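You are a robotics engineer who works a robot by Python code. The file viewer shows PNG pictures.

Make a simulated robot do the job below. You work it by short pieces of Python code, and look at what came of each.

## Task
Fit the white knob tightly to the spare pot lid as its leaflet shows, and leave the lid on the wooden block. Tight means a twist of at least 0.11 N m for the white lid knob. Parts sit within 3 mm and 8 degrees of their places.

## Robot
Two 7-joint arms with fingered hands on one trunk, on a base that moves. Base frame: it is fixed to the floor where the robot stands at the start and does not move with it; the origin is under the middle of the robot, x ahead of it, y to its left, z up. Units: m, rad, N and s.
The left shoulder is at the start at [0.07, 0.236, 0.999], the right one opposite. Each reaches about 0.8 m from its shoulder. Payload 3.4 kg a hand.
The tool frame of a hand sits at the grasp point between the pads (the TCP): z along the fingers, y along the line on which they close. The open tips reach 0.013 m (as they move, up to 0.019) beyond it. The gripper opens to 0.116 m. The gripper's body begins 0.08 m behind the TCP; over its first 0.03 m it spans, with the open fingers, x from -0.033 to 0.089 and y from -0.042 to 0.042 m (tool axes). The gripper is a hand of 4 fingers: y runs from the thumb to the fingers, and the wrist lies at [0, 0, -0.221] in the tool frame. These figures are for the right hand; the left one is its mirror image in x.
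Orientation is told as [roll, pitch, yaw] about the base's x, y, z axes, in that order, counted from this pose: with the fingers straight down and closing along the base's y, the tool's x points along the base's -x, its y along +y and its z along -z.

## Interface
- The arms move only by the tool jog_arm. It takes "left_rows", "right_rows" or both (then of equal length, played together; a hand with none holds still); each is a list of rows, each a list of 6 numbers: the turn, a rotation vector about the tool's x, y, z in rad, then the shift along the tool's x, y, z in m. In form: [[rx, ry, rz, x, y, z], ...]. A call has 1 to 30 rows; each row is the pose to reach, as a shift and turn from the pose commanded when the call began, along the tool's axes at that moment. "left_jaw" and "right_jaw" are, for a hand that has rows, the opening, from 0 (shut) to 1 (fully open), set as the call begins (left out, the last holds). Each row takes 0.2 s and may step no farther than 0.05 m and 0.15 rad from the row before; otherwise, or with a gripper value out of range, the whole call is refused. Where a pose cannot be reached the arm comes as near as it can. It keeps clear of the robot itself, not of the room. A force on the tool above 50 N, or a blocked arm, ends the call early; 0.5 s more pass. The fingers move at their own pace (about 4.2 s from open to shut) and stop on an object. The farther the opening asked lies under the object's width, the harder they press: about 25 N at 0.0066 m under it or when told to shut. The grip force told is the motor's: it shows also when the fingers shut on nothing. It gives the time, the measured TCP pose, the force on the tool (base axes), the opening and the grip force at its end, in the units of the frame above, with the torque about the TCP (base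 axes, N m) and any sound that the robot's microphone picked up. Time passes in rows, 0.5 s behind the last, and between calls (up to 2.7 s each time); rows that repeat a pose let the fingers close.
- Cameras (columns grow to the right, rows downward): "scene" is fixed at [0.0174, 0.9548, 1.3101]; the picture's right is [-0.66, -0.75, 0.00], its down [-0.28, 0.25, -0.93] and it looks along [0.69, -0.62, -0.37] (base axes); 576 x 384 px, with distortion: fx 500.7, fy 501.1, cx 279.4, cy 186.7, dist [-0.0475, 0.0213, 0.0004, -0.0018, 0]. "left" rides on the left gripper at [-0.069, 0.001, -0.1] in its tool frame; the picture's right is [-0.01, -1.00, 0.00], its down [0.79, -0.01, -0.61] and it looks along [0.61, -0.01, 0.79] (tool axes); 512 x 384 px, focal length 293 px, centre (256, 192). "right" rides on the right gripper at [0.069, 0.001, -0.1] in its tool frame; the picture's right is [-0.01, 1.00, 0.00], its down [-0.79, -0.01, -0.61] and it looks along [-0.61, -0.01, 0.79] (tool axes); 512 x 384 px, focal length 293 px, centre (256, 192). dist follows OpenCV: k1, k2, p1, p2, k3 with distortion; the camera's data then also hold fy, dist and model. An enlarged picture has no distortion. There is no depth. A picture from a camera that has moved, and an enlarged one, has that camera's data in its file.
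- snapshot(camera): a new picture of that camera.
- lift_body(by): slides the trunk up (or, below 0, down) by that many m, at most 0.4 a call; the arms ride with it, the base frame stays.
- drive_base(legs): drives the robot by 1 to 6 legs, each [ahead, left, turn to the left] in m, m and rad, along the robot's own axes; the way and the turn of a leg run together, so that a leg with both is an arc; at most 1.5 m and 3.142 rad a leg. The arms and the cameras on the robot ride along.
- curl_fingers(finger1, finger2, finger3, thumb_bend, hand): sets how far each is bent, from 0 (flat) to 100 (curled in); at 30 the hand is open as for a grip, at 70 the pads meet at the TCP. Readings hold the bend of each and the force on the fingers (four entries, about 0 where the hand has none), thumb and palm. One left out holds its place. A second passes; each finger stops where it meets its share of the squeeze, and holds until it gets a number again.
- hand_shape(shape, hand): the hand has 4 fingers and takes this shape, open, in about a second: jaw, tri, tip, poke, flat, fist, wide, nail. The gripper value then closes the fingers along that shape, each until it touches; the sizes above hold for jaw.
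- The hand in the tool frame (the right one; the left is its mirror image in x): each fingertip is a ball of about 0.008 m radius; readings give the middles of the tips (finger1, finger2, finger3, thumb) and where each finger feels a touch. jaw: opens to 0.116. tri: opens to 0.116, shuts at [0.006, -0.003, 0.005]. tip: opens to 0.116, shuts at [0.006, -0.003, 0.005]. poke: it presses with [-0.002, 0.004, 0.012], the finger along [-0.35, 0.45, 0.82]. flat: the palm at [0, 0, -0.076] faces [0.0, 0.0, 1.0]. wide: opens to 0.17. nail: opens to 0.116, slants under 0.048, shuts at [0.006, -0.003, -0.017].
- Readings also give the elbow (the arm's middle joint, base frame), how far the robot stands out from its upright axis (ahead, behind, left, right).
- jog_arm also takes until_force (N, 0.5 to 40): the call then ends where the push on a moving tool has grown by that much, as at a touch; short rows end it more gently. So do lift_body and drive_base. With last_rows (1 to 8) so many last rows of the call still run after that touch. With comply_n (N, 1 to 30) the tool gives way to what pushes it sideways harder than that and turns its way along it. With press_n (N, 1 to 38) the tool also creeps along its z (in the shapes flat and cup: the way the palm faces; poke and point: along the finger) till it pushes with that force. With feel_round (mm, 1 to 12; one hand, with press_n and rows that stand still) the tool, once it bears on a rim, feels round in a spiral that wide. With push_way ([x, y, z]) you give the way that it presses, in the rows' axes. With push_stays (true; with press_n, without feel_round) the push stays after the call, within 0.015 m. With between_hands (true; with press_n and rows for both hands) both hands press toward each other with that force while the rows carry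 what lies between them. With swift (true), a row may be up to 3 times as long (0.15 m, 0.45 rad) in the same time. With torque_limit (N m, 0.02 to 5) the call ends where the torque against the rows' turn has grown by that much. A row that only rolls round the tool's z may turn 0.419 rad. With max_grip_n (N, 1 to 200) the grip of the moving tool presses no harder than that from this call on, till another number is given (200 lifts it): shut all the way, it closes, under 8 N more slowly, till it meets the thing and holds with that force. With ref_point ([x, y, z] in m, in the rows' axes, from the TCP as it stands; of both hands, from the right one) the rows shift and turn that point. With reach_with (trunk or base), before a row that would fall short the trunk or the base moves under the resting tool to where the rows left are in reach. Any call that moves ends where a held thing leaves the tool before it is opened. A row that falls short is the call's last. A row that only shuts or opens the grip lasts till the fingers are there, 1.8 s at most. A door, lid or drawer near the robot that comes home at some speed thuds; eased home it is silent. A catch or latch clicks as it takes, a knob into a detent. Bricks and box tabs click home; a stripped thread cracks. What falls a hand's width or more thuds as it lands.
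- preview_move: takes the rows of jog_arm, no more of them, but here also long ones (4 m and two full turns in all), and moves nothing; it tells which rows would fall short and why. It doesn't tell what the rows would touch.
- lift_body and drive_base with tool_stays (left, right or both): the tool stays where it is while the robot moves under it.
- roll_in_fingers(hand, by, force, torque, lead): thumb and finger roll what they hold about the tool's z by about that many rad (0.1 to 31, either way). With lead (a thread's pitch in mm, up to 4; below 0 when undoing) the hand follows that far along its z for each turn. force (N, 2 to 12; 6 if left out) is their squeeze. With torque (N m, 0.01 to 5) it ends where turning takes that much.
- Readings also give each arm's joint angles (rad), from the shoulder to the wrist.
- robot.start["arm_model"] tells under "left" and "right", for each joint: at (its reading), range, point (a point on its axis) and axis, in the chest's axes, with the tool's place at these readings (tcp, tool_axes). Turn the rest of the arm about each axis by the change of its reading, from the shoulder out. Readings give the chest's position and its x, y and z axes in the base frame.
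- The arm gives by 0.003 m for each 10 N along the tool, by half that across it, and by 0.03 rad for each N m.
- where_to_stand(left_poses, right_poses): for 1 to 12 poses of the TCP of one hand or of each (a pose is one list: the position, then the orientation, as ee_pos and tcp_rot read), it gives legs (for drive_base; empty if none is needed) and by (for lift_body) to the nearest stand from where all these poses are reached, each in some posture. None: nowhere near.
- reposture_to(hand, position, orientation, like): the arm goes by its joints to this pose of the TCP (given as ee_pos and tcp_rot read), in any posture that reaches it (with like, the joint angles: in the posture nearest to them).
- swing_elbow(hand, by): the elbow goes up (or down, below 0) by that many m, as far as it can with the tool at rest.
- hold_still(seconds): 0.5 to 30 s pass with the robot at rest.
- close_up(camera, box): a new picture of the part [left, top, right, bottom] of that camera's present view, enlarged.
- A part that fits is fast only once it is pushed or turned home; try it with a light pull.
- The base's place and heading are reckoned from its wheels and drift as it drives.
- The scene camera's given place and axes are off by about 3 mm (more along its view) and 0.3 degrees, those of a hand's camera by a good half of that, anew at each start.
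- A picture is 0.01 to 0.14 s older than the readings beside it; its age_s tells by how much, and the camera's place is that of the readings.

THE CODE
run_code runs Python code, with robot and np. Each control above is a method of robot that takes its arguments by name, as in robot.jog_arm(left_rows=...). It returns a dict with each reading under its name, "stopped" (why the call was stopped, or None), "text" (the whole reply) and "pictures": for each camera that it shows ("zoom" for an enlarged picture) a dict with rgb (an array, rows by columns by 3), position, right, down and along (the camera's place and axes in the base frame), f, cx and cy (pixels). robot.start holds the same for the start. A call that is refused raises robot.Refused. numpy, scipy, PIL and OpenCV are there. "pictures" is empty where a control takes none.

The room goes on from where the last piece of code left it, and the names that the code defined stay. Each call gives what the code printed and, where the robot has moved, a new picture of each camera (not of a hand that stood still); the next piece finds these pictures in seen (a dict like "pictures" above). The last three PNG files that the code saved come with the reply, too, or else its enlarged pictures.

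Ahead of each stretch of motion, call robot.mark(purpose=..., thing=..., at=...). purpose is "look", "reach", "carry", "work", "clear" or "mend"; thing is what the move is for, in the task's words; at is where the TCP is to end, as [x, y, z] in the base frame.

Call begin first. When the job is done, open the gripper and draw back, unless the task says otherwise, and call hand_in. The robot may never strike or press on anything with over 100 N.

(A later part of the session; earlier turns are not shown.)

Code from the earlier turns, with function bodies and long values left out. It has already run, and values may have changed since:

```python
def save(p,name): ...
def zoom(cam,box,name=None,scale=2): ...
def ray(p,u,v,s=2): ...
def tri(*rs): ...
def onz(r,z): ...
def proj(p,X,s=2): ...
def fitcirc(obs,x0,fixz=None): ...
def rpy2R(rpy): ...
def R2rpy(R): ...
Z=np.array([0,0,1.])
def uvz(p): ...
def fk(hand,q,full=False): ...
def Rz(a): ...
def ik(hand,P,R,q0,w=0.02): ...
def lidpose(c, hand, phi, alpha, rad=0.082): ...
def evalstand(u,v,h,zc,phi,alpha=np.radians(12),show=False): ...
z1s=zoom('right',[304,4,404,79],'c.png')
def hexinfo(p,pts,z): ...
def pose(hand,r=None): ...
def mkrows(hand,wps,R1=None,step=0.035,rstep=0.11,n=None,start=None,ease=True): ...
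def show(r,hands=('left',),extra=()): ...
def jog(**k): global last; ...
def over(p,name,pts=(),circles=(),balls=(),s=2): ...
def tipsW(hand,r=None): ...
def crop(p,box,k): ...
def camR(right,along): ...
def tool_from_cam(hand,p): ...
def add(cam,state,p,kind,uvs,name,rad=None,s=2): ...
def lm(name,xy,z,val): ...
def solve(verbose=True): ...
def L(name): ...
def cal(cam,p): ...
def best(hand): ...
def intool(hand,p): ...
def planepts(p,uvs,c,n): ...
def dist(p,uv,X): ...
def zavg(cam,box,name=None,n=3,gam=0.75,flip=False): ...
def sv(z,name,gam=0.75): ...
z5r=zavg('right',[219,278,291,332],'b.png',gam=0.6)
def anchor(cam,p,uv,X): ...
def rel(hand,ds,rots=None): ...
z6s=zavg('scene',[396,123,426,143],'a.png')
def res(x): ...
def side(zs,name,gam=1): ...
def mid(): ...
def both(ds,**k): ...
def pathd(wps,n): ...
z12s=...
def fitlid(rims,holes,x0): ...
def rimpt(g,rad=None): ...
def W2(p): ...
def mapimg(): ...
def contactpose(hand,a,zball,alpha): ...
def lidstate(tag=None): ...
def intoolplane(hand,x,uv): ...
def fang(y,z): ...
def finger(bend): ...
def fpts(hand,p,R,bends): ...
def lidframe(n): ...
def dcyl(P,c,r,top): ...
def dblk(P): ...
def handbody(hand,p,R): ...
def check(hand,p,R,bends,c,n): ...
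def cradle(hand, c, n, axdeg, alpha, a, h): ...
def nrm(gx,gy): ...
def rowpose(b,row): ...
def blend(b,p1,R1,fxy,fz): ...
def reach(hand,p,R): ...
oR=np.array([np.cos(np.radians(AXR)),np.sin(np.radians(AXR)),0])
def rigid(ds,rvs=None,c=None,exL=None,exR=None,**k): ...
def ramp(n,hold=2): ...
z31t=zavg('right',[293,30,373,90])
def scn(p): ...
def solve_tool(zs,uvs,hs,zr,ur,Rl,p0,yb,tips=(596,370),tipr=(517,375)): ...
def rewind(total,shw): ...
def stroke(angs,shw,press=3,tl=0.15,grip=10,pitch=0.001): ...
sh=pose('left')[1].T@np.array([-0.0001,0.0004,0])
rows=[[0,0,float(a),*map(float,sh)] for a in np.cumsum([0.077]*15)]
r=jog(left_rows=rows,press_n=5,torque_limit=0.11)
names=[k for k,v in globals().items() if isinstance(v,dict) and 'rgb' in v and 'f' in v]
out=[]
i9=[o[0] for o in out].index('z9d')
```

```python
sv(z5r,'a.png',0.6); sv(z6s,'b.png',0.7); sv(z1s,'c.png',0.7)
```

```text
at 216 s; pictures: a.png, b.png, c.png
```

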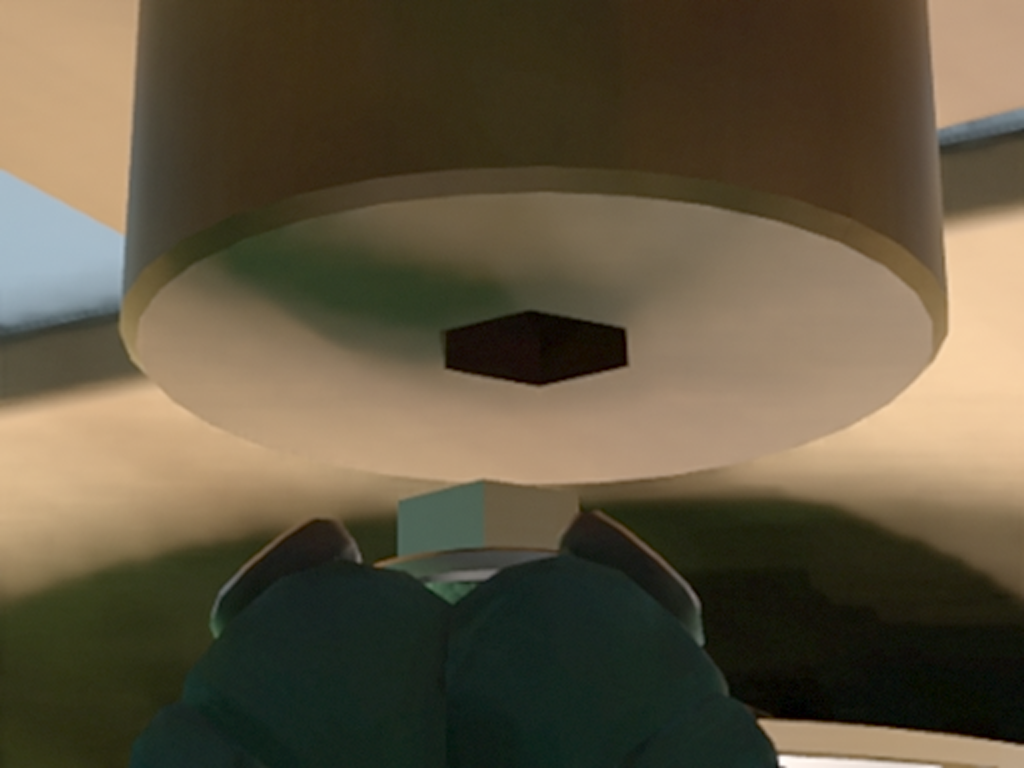

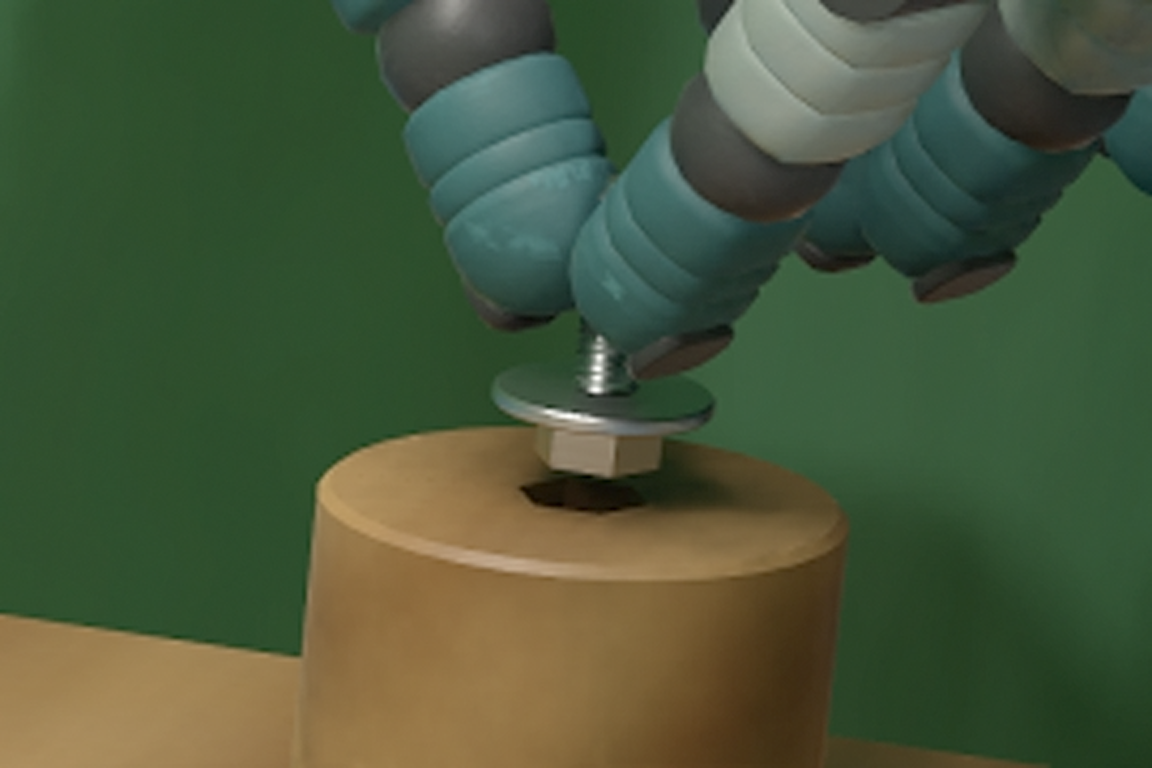

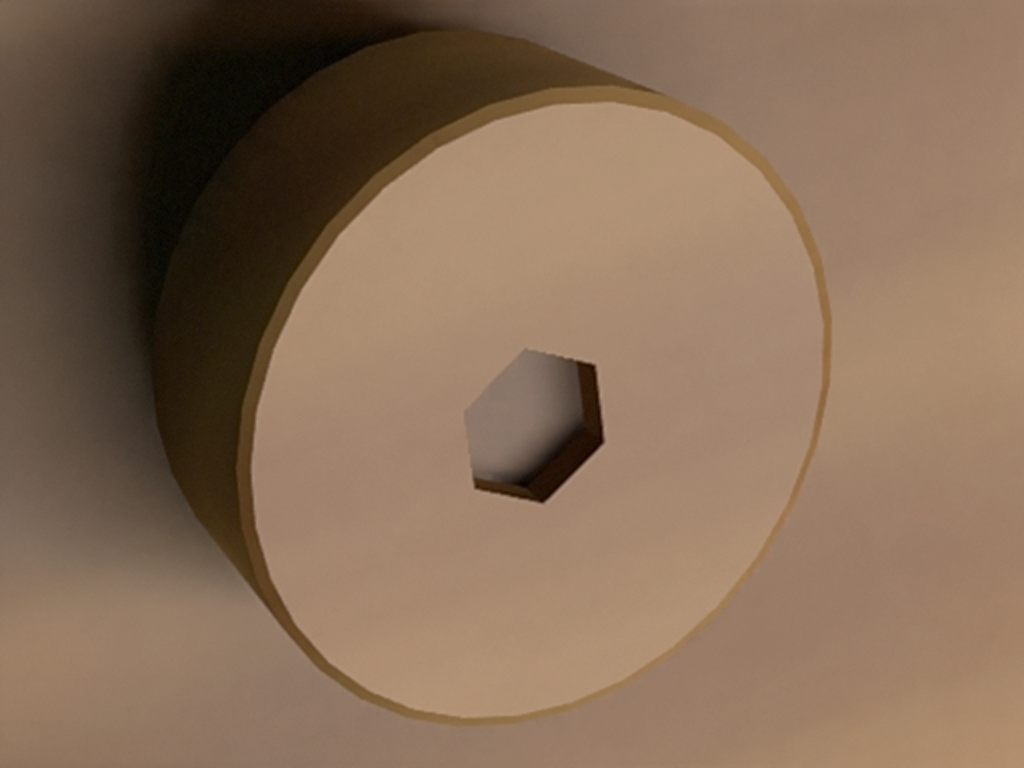

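```python
def edge(p,u0,u1,v0,v1,ch=None):
    g=np.asarray(p['rgb'],float).mean(2)**0.6
    pr=g[v0//2:v1//2,u0//2:u1//2].mean(1); d=np.abs(np.diff(pr)); i=d.argmax(); a=max(0,i-2); w=d[a:i+3]
    return round(2*(v0//2+1+(np.arange(a,a+len(w))*w).sum()/w.sum()),1)
for nm in('z51r','z53r','z54r','z55r','z57r','z59r'):
    p=globals()[nm]
    print(nm,'head L',edge(p,370,410,372,420),'head R',edge(p,640,680,374,425),'disc near',edge(p,480,560,125,150),'disc farL',edge(p,380,400,255,274),'farR',edge(p,640,680,255,290),'lid L',edge(p,175,200,125,165),'lid R',edge(p,820,850,140,175),'bg',edge(p,230,290,274,295),edge(p,830,890,178,193))
for nm in('z55b','z56b','z58b','z59b','z36s'):
    p=globals()[nm]; print(nm,'top',edge(p,570,590,118,140),'lid far',edge(p,400,430,245,275),edge(p,690,720,260,295),'skirt',edge(p,600,680,492,512),'blk',edge(p,400,440,525,550))
```

```text
z51r head L 410.8 head R 416.1 disc near 136.0 disc farL 270.0 farR 269.1 lid L 145.2 lid R 156.8 bg 281.7 188.4
z53r head L 404.6 head R 407.7 disc near 137.6 disc farL 269.0 farR 259.0 lid L 146.5 lid R 156.7 bg 282.5 188.6
z54r head L 396.6 head R 398.3 disc near 139.3 disc farL 269.5 farR 269.4 lid L 148.8 lid R 152.7 bg 282.4 188.5
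z55r head L 386.4 head R 388.6 disc near 137.6 disc farL 269.3 farR 259.8 lid L 147.8 lid R 155.8 bg 282.6 188.6
z57r head L 378.7 head R 381.4 disc near 135.6 disc farL 270.4 farR 268.0 lid L 146.2 lid R 152.8 bg 282.5 188.6
z59r head L 375.5 head R 379.5 disc near 134.3 disc farL 271.9 farR 259.1 lid L 142.3 lid R 156.9 bg 281.1 188.3
z55b top 126.4 lid far 256.5 274.9 skirt 499.6 blk 533.9
z56b top 128.5 lid far 257.4 275.5 skirt 498.0 blk 533.9
z58b top 129.0 lid far 259.8 275.1 skirt 498.0 blk 533.8
z59b top 129.2 lid far 259.3 275.2 skirt 501.3 blk 533.9
z36s top 136.7 lid far 256.2 276.5 skirt 499.6 blk 535.6
at 216 s; pictures: none, as the robot has not moved
```

```python
r=rewind(5.56,[-0.0002,0.0002,0.003])
r=stroke(np.cumsum([0.1]*22),[0,0,0],tl=0.07,press=4,grip=12)
print([l for l in r['text'].split('\n') if not l.startswith(('left_','right_'))])
pl,Rl=best('left'); print(pl,R2rpy(Rl))
z60s=zavg('scene',[396,122,426,142],'b.png'); z60r=zavg('right',[199,190,319,280],'c.png',gam=0.55); z60b=zavg('scene',[360,110,465,180],'a.png')
```

```text
t 220.8 stopped None
left pos [0.7713, -0.2194, 0.9538] rot [0.0, -0.003, -3.129] F [-0.3, -0.9, -0.5] M [-0.02, 0.0, 0.02] gap 0.0328 grip 0.0
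   tips [[-0.0192, 0.0239, 0.0043], [0.0192, 0.0237, 0.0033], [0.0193, -0.0246, 0.0033], [-0.0188, -0.0244, 0.0041]] ff [0.0, 0.1, 0.0, 0.1, 0.0, 0.1] q [1.684, -0.066, -1.662, 1.117, -1.426, 1.531, 2.754]
  > left joints allow a turn about the tool's z of: [5.76, -0.175]
t 222.8 stopped None
left pos [0.7714, -0.2213, 0.9547] rot [0.0, -0.005, -3.129] F [-0.3, -0.1, 0.0] M [0.02, 0.01, 0.01] gap 0.018 grip 10.3
   tips [[-0.0195, 0.0158, 0.0039], [0.0194, 0.0149, 0.0046], [0.0194, -0.0133, 0.0047], [-0.0188, -0.0167, 0.003]] ff [7.3, 7.0, 6.3, 0.0, 8.7, 0.0] q [1.682, -0.068, -1.662, 1.112, -1.424, 1.532, 2.752]
  > left_mean force: [0.0, 0.22, 0.12]
  > left_touch: [[-0.0141, 0.013, 0.0054], [0.0131, 0.0121, 0.0042], [0.0137, -0.0116, 0.0034], [-0.0148, -0.0125, 0.0049]]
  > right_mean force: [0.04, -0.02, 0.01]
  > left joints allow a turn about the tool's z of: [5.76, -0.175]
t 224.8 stopped stopped in row 8 (left hand): the torque grew by the amount asked; the commanded pose is now the measured one
left pos [0.7711, -0.2216, 0.9544] rot [-0.001, -0.005, 2.556] F [0.7, -1.2, 0.0] M [-0.02, 0.02, -0.01] gap 0.0184 grip 11.8
   tips [[-0.0195, 0.0158, 0.0039], [0.0188, 0.0136, 0.0037], [0.0194, -0.0133, 0.0047], [-0.0188, -0.0167, 0.003]] ff [10.2, 10.0, 9.6, 0.0, 11.2, 0.0] q [1.672, -0.07, -1.648, 1.114, -1.445, 1.543, 2.157]
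  > left_touch: [[-0.0148, 0.0121, 0.0041], [0.0141, 0.0112, 0.0044], [0.015, -0.0113, 0.0039], [-0.0151, -0.0122, 0.0042]]
  > left joints allow a turn about the tool's z of: [5.061, -0.873]
  > stopped in row 8 (left hand): the torque grew by the amount asked; the commanded pose is now the measured one
['time: 224.8', "left joints allow a turn about the tool's z of: [5.061, -0.873]", 'trunk travel left (down, up): [-0.663, 0.277]', 'robot x, y, heading: [0.2862, -0.1399, -0.0]', 'stands out: [0.555, 0.263, 0.29, 0.546]', 'chest position: [0.2895, -0.1437, 1.1561]', 'chest axes: [[1.0, 0.0054, -0.0031], [-0.0054, 1.0, 0.0018], [0.0032, -0.0018, 1.0]]', 'stopped in row 8 (left hand): the torque grew by the amount asked; the commanded pose is now the measured one']
[ 0.7726 -0.2209  0.9536] [-0.0008 -0.0045  2.5557]
at 225 s; pictures: scene, left, b.png, c.png, a.png
```

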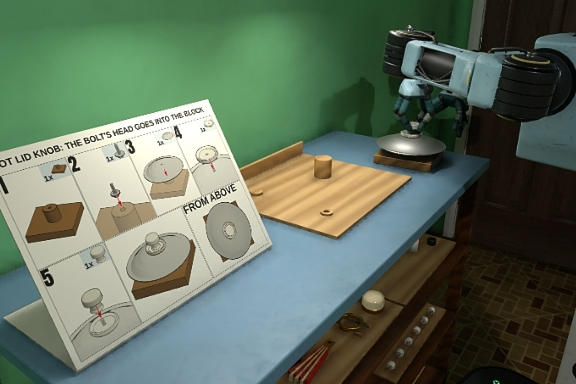

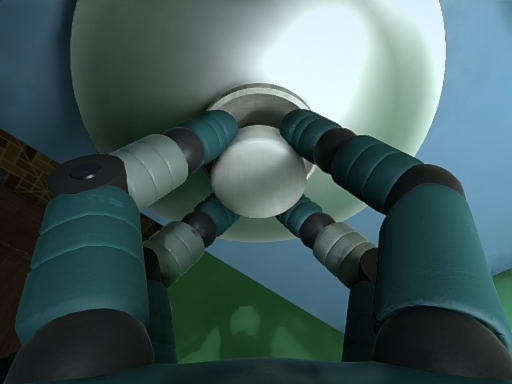

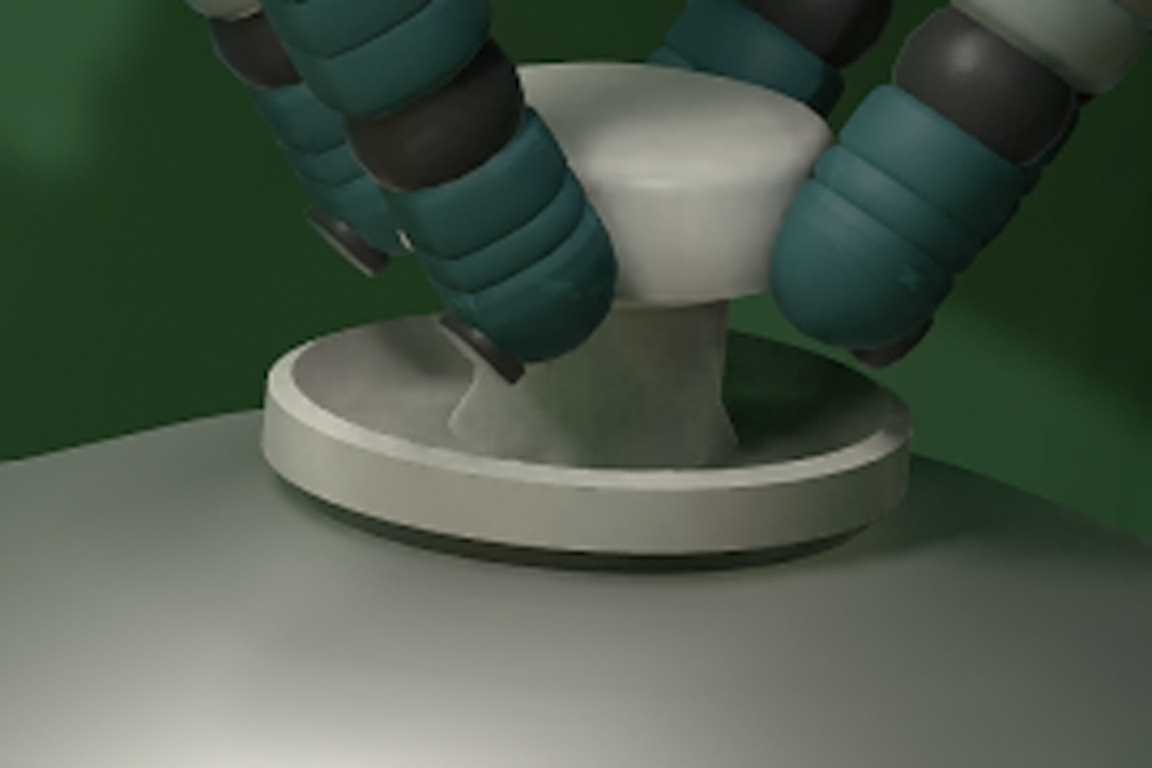

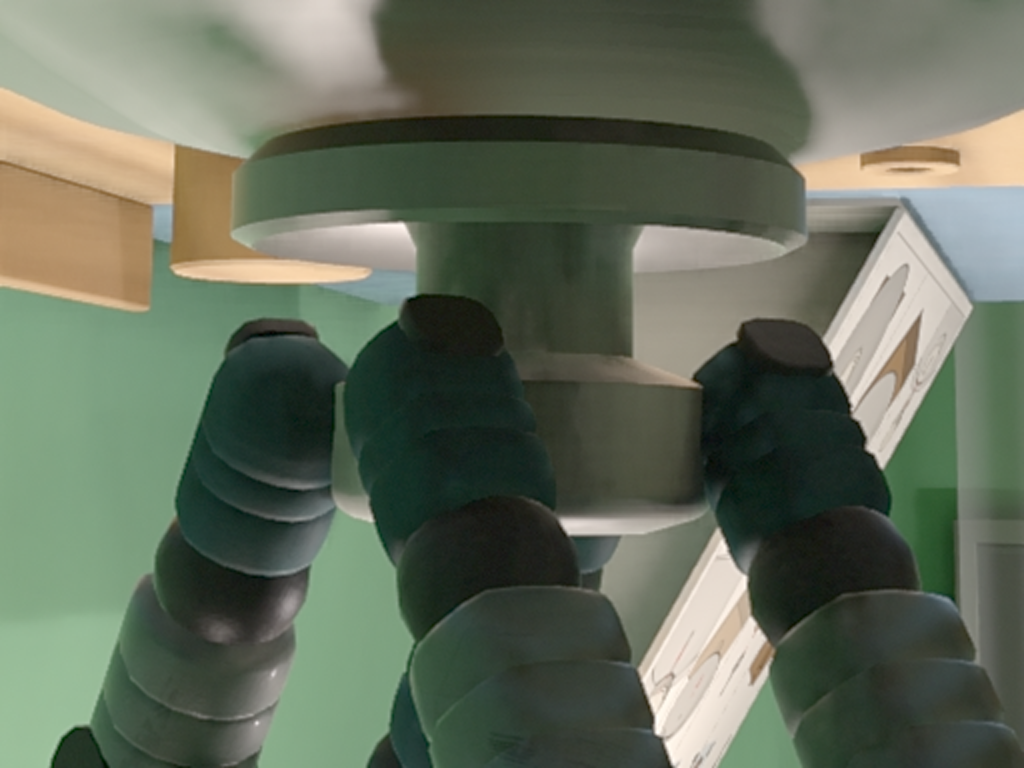

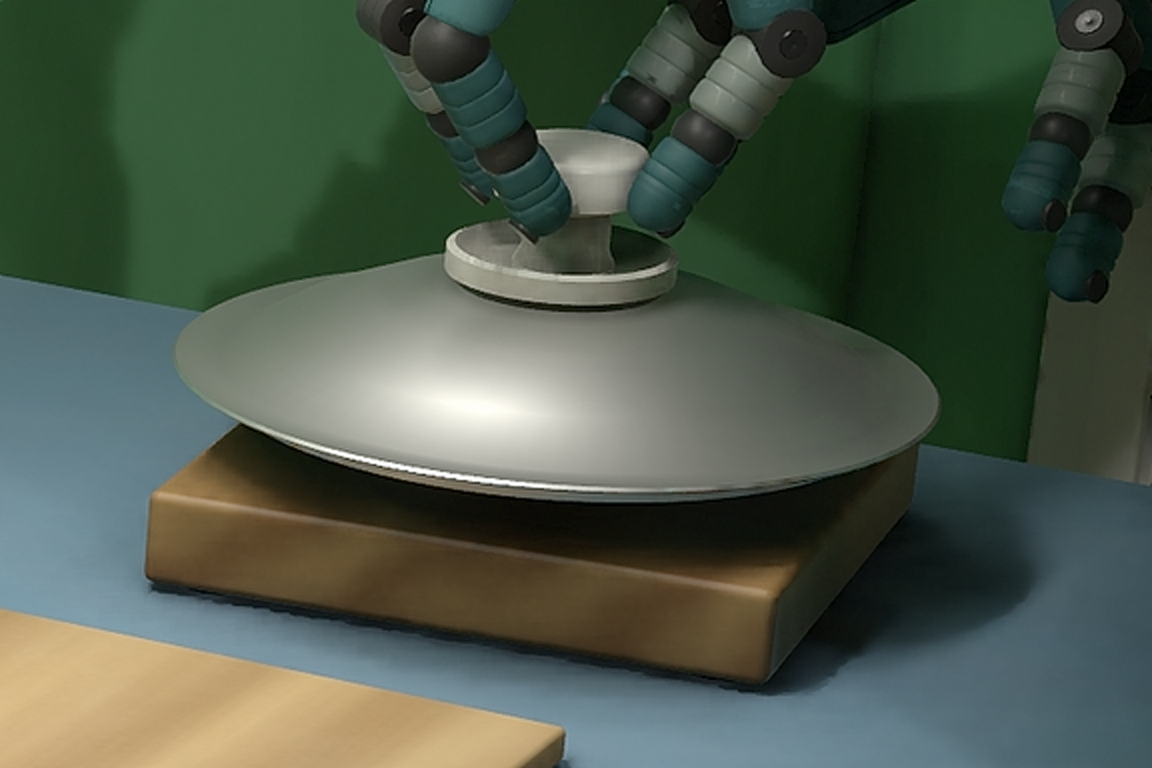

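```python
rows=[[0,0,float(a),0,0,0.001] for a in np.cumsum([0.04]*30)]
r=jog(left_rows=rows,press_n=5,torque_limit=0.17)
print([l for l in r['text'].split('\n') if not l.startswith(('left_','right_'))])
pl,Rl=best('left'); print(pl,R2rpy(Rl))
z61s=zavg('scene',[396,122,426,142],'b.png'); z61r=zavg('right',[199,190,319,280],'c.png',gam=0.55); z61b=zavg('scene',[360,110,465,180],'a.png')
```

```text
t 232.5 stopped None
left pos [0.7709, -0.2219, 0.9524] rot [0.004, -0.005, 1.362] F [-0.7, -1.9, 6.6] M [-0.03, 0.05, 0.08] gap 0.0186 grip 11.8
   tips [[-0.0195, 0.0158, 0.0039], [0.0188, 0.0136, 0.0037], [0.0194, -0.0133, 0.0047], [-0.0195, -0.0154, 0.0025]] ff [11.0, 12.3, 9.7, 0.1, 13.4, 0.0] q [1.651, -0.073, -1.621, 1.105, -1.475, 1.56, 0.96]
  > left_touch: [[-0.0156, 0.0115, 0.004], [0.0138, 0.0125, 0.0049], [0.0145, -0.0111, 0.0048], [-0.0155, -0.0118, 0.0038]]
  > left joints allow a turn about the tool's z of: [3.84, -2.094]
['time: 232.5', "left joints allow a turn about the tool's z of: [3.84, -2.094]", 'trunk travel left (down, up): [-0.663, 0.277]', 'robot x, y, heading: [0.2862, -0.1399, -0.0]', 'stands out: [0.554, 0.263, 0.29, 0.546]', 'chest position: [0.2874, -0.1427, 1.1577]', 'chest axes: [[1.0, 0.0054, -0.0018], [-0.0054, 1.0, 0.0018], [0.0018, -0.0018, 1.0]]']
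[ 0.7714 -0.2208  0.9527] [ 0.0044 -0.0046  1.3606]
at 232 s; pictures: scene, left, b.png, c.png, a.png
```

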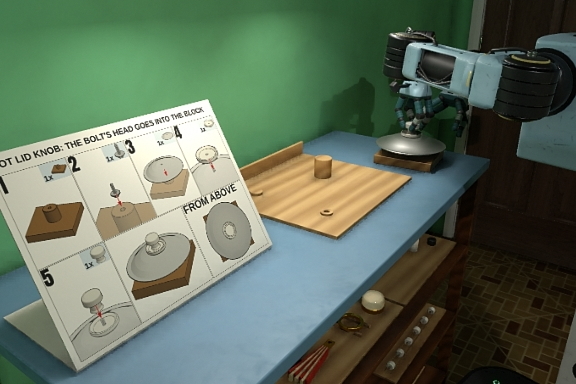

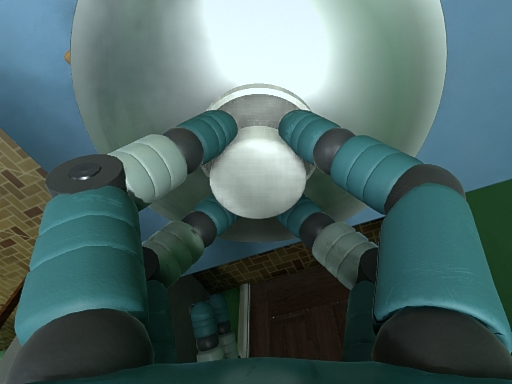

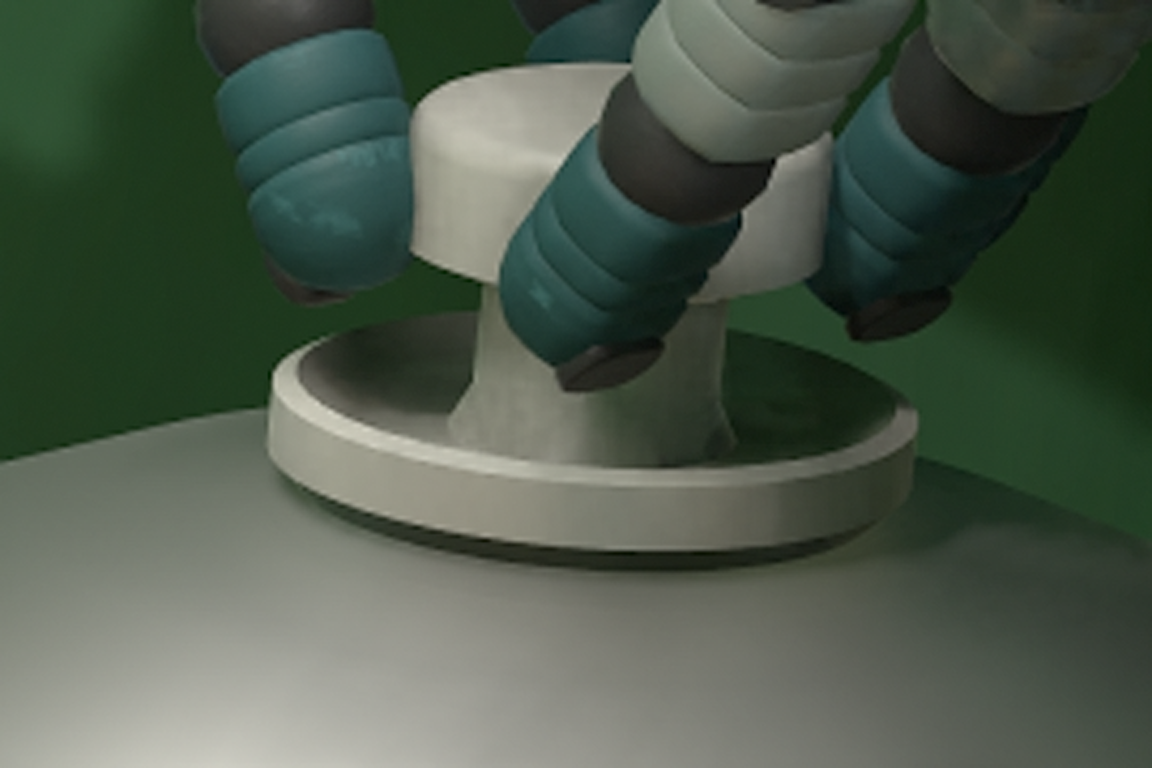

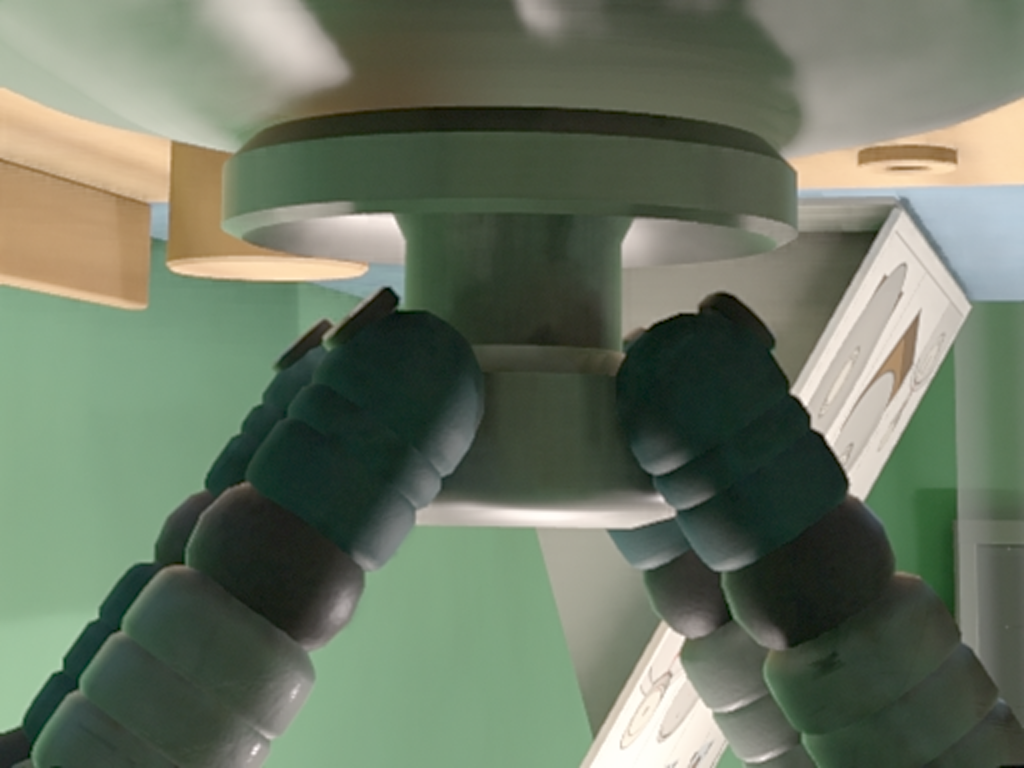

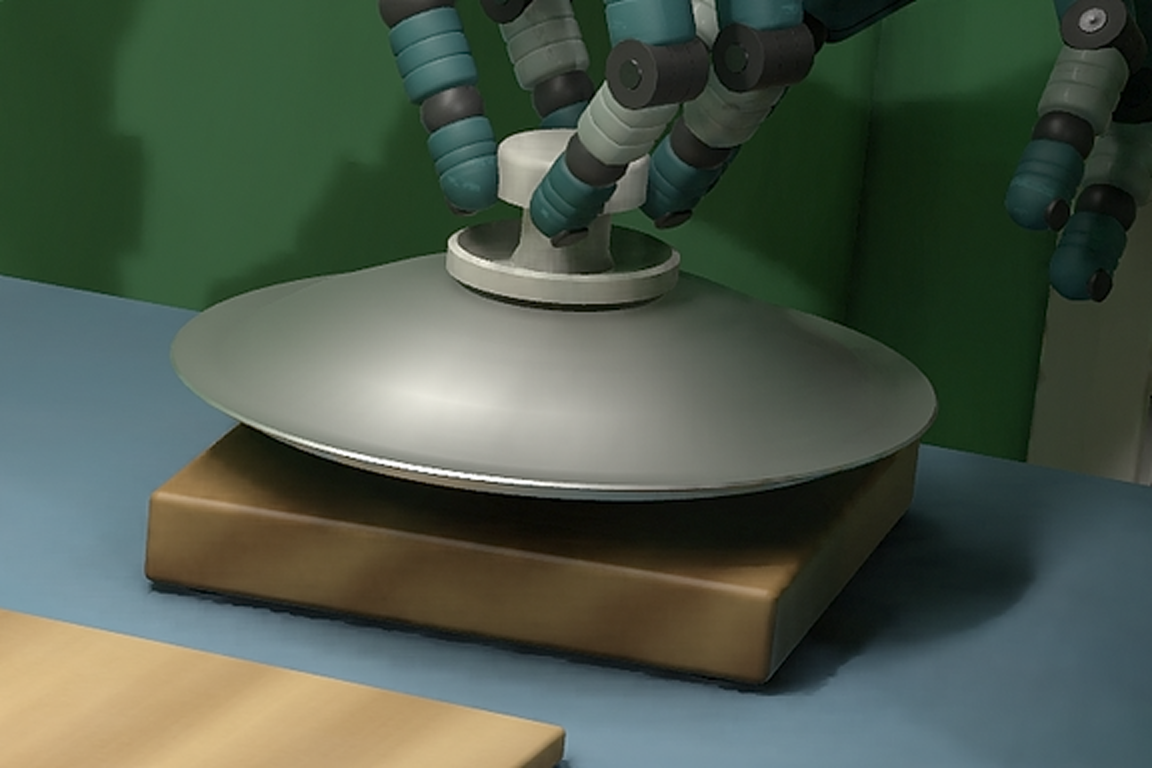

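```python
for i in range(3):
    r=robot.hold_still(seconds=0.5); last=r
    print(r['time'],r['left_wrist_force'],r['left_moment'],{k:v for k,v in r.items() if 'mean' in k}, r['right_moment'])
```

```text
233.0 [-2.0, -0.6, 6.0] [-0.04, 0.02, 0.06] {'left_mean force': [-2.0, -1.37, 6.63], 'right_mean force': [-0.05, -0.38, -0.47]} [0.02, 0.0, -0.01]
233.5 [-1.5, -1.4, 6.9] [-0.06, 0.0, 0.0] {'left_mean force': [-1.84, -1.37, 6.51], 'right_mean force': [0.12, -0.17, -0.23]} [-0.01, 0.0, 0.02]
234.0 [-1.8, -1.0, 6.4] [-0.06, 0.01, 0.06] {'left_mean force': [-1.88, -1.46, 6.66], 'right_mean force': [0.03, 0.31, -0.61]} [0.01, 0.01, -0.02]
at 234 s; pictures: scene
```

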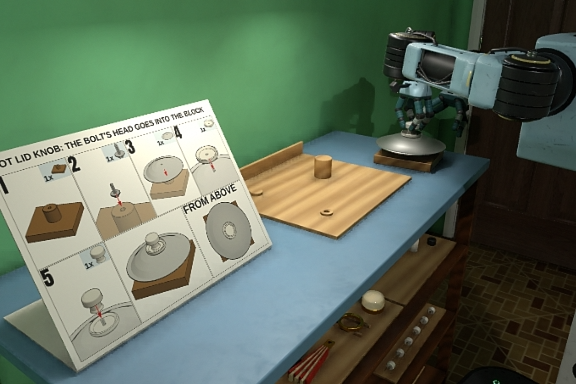

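```python
r=jog(left_rows=rel('left',[[-0.0002,-0.0001,0.001],[-0.0003,-0.0002,0.0021],[-0.0003,-0.0002,0.0021],[-0.0003,-0.0002,0.0021]]))
z62s=zavg('scene',[396,122,426,142],'b.png'); z62r=zavg('right',[199,190,319,280],'c.png',gam=0.55); z62b=zavg('scene',[360,110,465,180],'a.png')
```

```text
t 234.9 stopped None
left pos [0.7707, -0.2219, 0.9527] rot [0.003, -0.005, 1.357] F [-0.5, -1.9, 0.2] M [-0.06, 0.06, 0.0] gap 0.0185 grip 12.1
   tips [[-0.0193, 0.016, 0.003], [0.0188, 0.0136, 0.0037], [0.0194, -0.0133, 0.0047], [-0.0195, -0.0154, 0.0025]] ff [10.5, 10.9, 10.0, 0.0, 12.3, 0.0] q [1.653, -0.07, -1.621, 1.114, -1.475, 1.56, 0.962]
  > left_mean force: [-0.24, -1.41, 1.92]
  > left_touch: [[-0.0152, 0.0119, 0.004], [0.0143, 0.0123, 0.0044], [0.0145, -0.0105, 0.0029], [-0.0146, -0.0119, 0.0043]]
  > right_mean force: [0.01, 0.28, 0.21]
  > left joints allow a turn about the tool's z of: [3.84, -2.094]
at 235 s; pictures: scene, b.png, c.png, a.png
```

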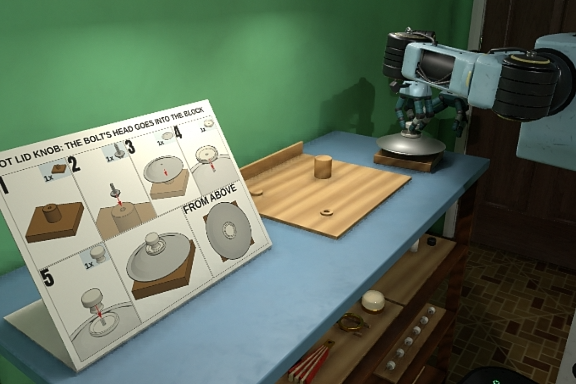

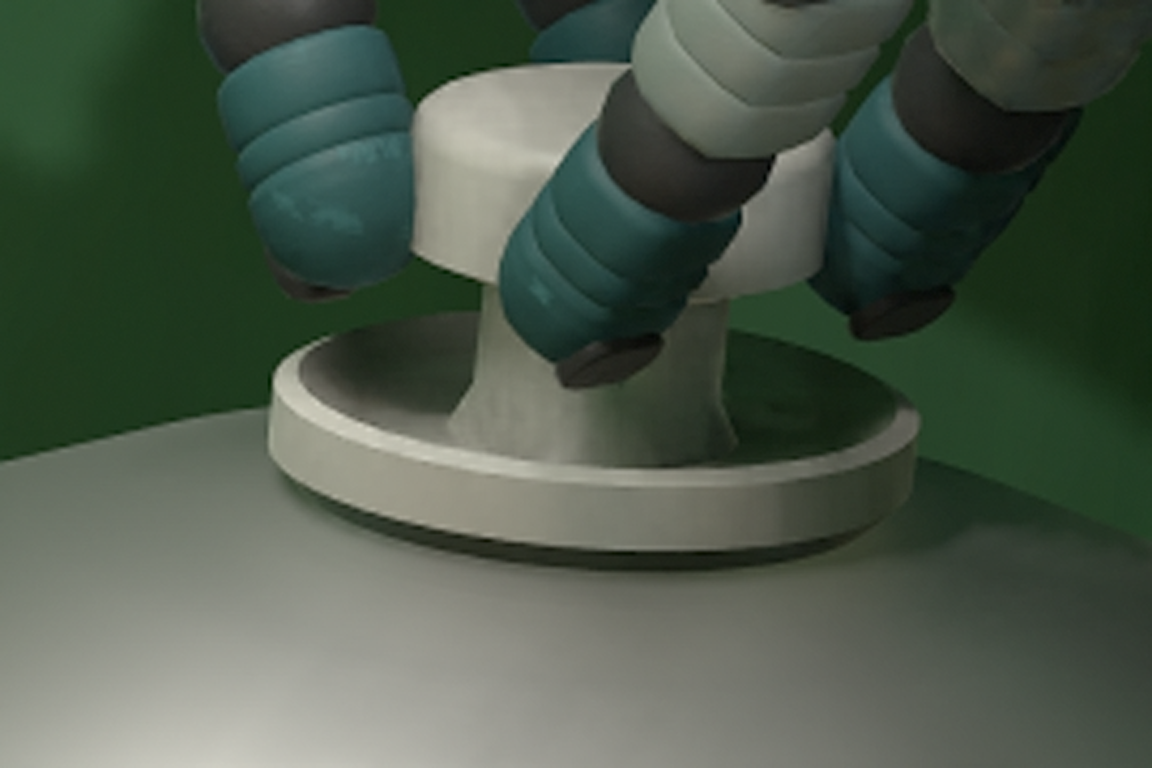

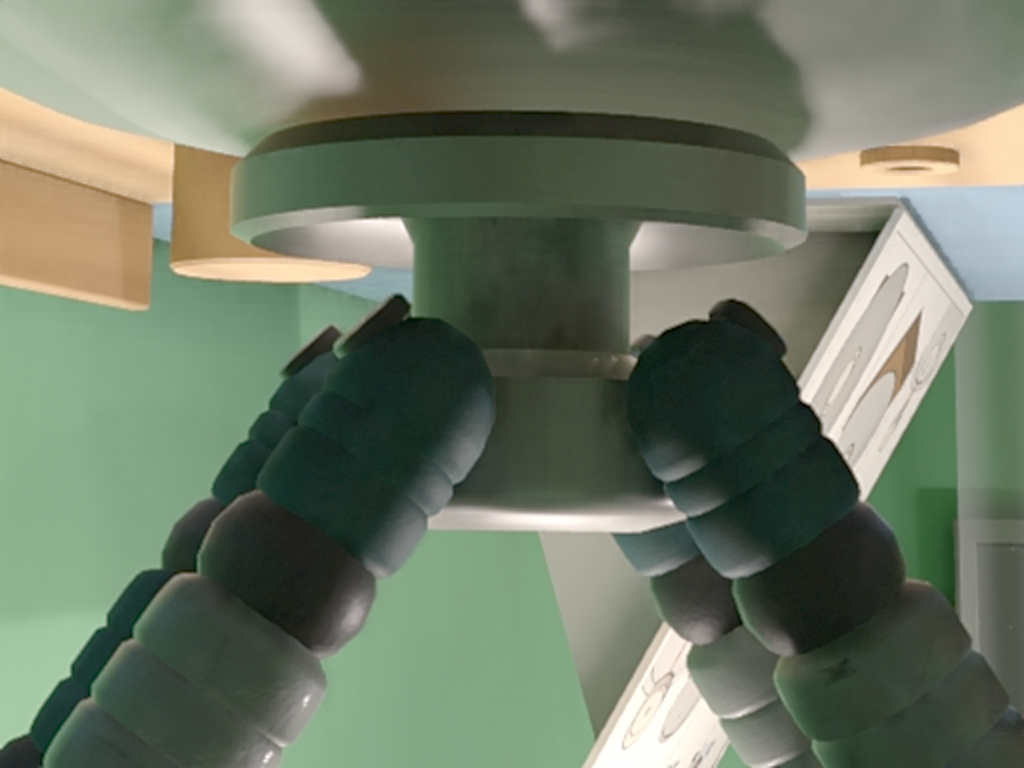

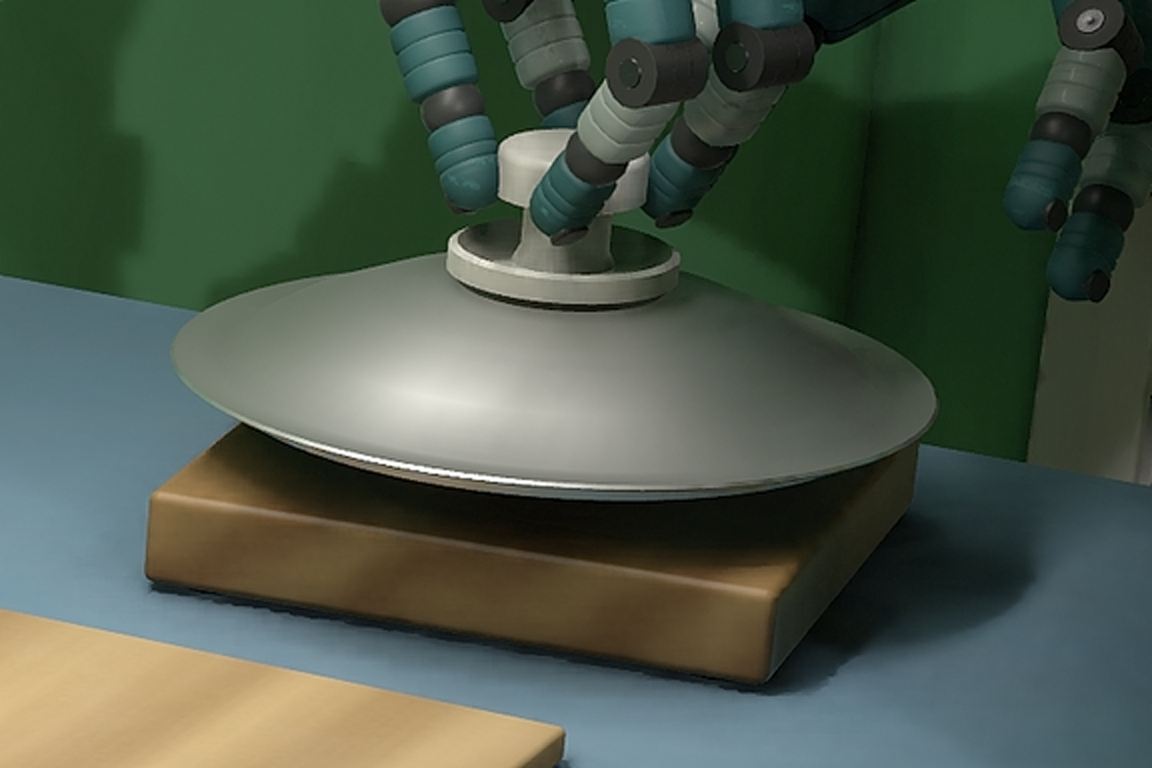

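```python
sh=pose('left')[1].T@np.array([0,-0.0003,0.0002])
rows=[[0,0,float(a),*map(float,sh)] for a in np.cumsum([0.09]*20)]
r=jog(left_rows=rows,torque_limit=0.07)
z63s=zavg('scene',[396,122,426,142],'b.png'); z63r=zavg('right',[199,190,319,280],'c.png',gam=0.55); z63b=zavg('scene',[360,110,465,180],'a.png')
```

```text
t 238.3 stopped stopped in row 12 (left hand): the torque grew by the amount asked; the commanded pose is now the measured one
left pos [0.7705, -0.222, 0.9528] rot [0.007, 0.004, 0.373] F [-1.7, 2.0, 2.3] M [0.01, 0.06, 0.03] gap 0.0186 grip 11.8
   tips [[-0.0193, 0.016, 0.003], [0.0188, 0.0152, 0.004], [0.0194, -0.0133, 0.0047], [-0.0195, -0.0154, 0.0025]] ff [12.0, 10.0, 9.6, 0.1, 11.5, 0.0] q [1.639, -0.075, -1.602, 1.103, -1.491, 1.574, -0.028]
  > left_touch: [[-0.0159, 0.0118, 0.0038], [0.014, 0.0132, 0.0058], [0.0143, -0.0099, 0.004], [-0.0148, -0.0121, 0.0033]]
  > left joints allow a turn about the tool's z of: [2.967, -2.967]
  > stopped in row 12 (left hand): the torque grew by the amount asked; the commanded pose is now the measured one
at 238 s; pictures: scene, left, b.png, c.png, a.png
```

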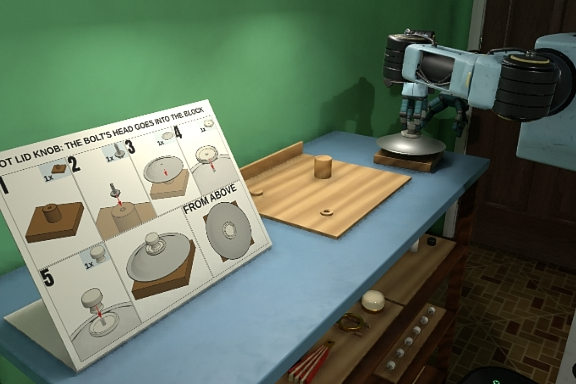

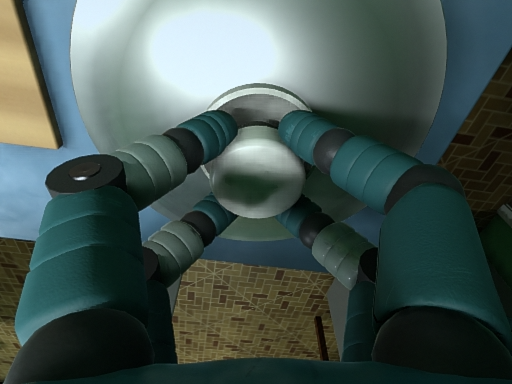

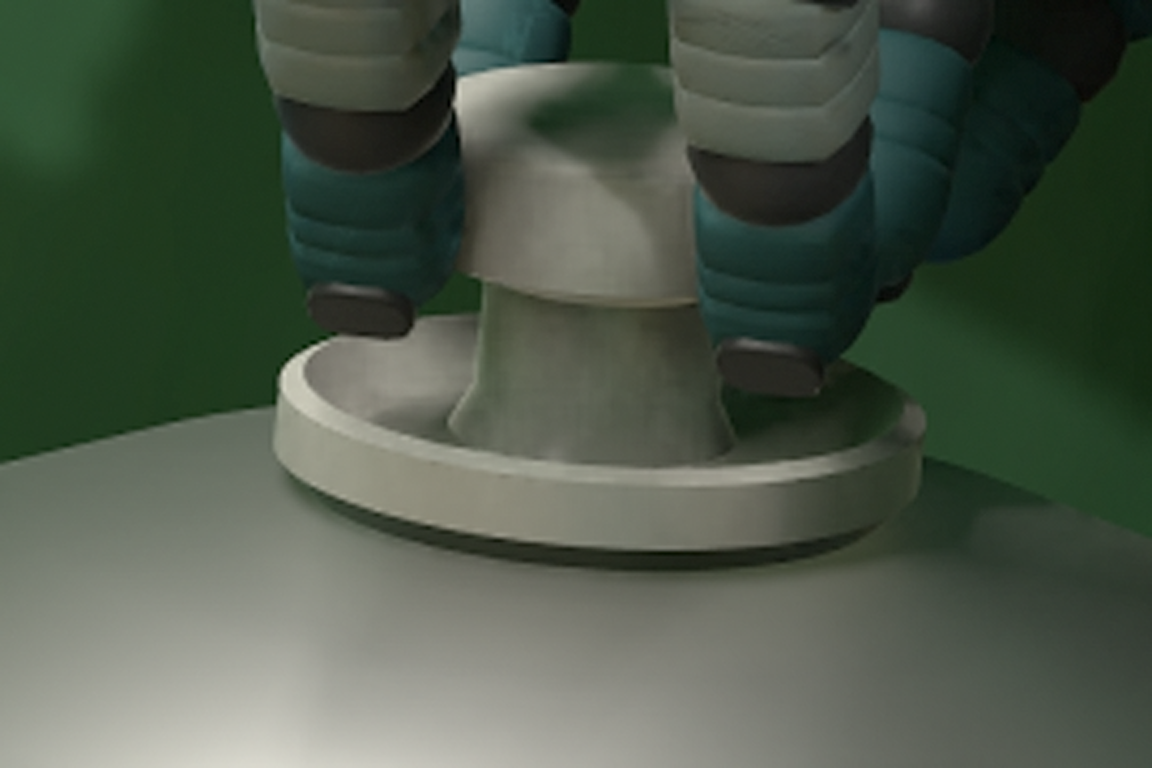

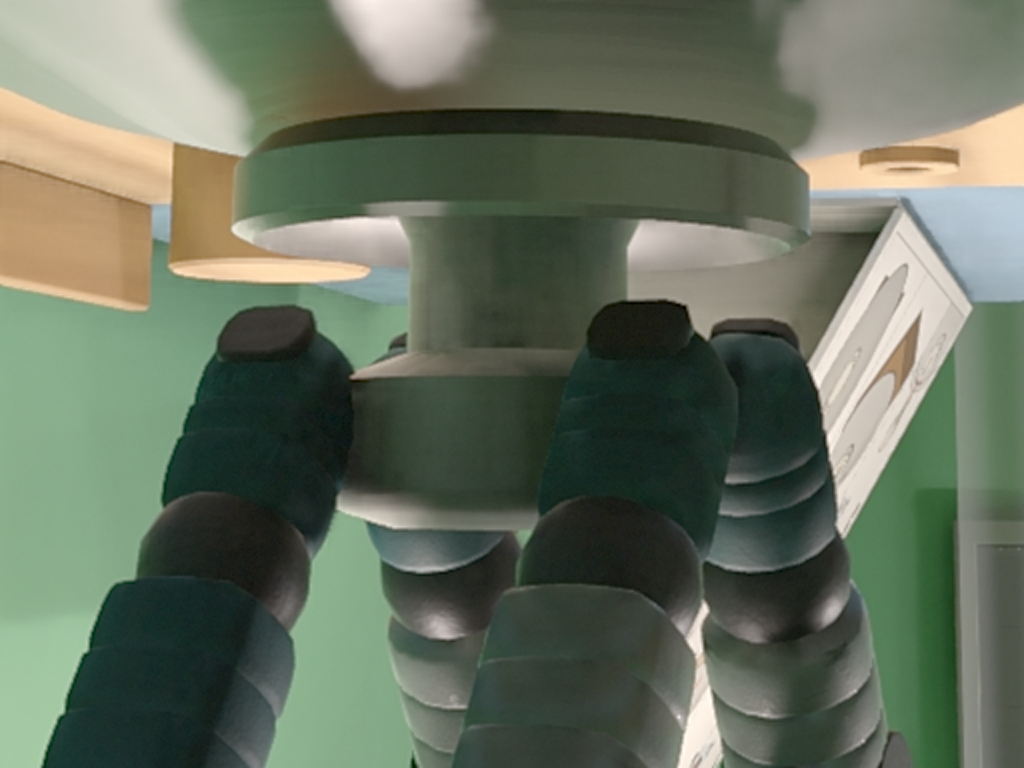

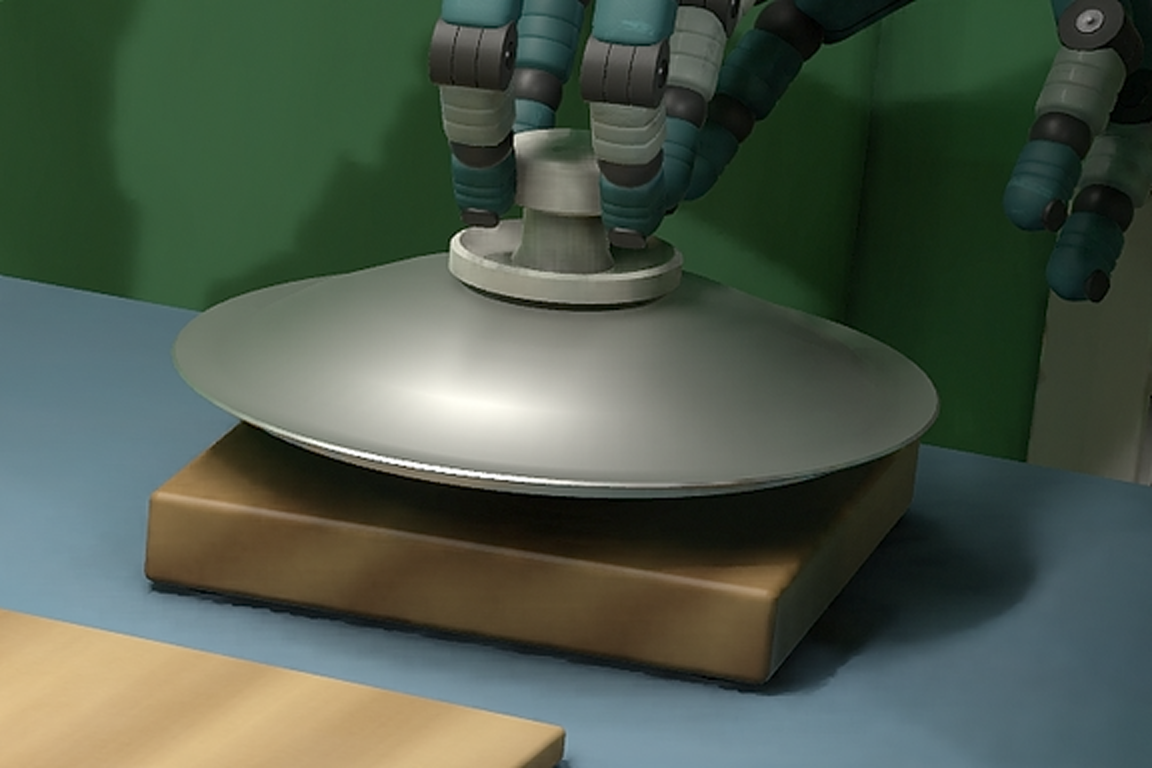

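```python
pr,Rr=best('right'); print(pr,R2rpy(Rr))
robot.mark(purpose='reach',thing='spare pot lid',at=[0.7715,-0.2838,0.904])
sr=[0.008,0.023,0.039,0.052,0.061,0.067]
zr=[0.004,0.011,0.019,0.0235,0.025,0.025]
r=jog(right_rows=rel('right',[-oR*a-Z*b for a,b in zip(sr,zr)]))
pr,Rr=best('right'); print(pr,R2rpy(Rr)); print(r['left_wrist_force'],r['left_moment'])
z64r=zavg('right',[96,40,416,280],'c.png'); z64b=zavg('scene',[360,110,465,180],'a.png')
```

```text
[ 0.7692 -0.3571  0.9287] [-0.0215 -0.7232  1.5676]
t 240.0 stopped None
right pos [0.7698, -0.2899, 0.9025] rot [-0.021, -0.725, 1.565] F [0.3, 0.1, 0.9] M [0.02, 0.05, 0.02] gap 0.1063 grip 0.1
   tips [[0.0188, 0.0619, 0.0041], [-0.0184, 0.0624, 0.0038], [-0.0183, -0.0614, 0.0047], [0.019, -0.0608, 0.0042]] ff [0.1, 0.3, 0.0, 0.0, 0.1, 0.0] q [1.272, 1.063, -1.461, 1.731, -1.112, 1.018, 0.468]
  > left_touch: [[-0.0148, 0.0118, 0.0044], [0.0141, 0.0117, 0.0053], [0.0148, -0.0107, 0.0047], [-0.015, -0.0107, 0.0041]]
  > right joints allow a turn about the tool's z of: [2.618, -3.491]
[ 0.77   -0.2896  0.9031] [-0.0218 -0.7246  1.5655]
[-2.8, 2.2, 1.7] [0.01, 0.03, 0.23]
at 240 s; pictures: scene, right, c.png, a.png
```

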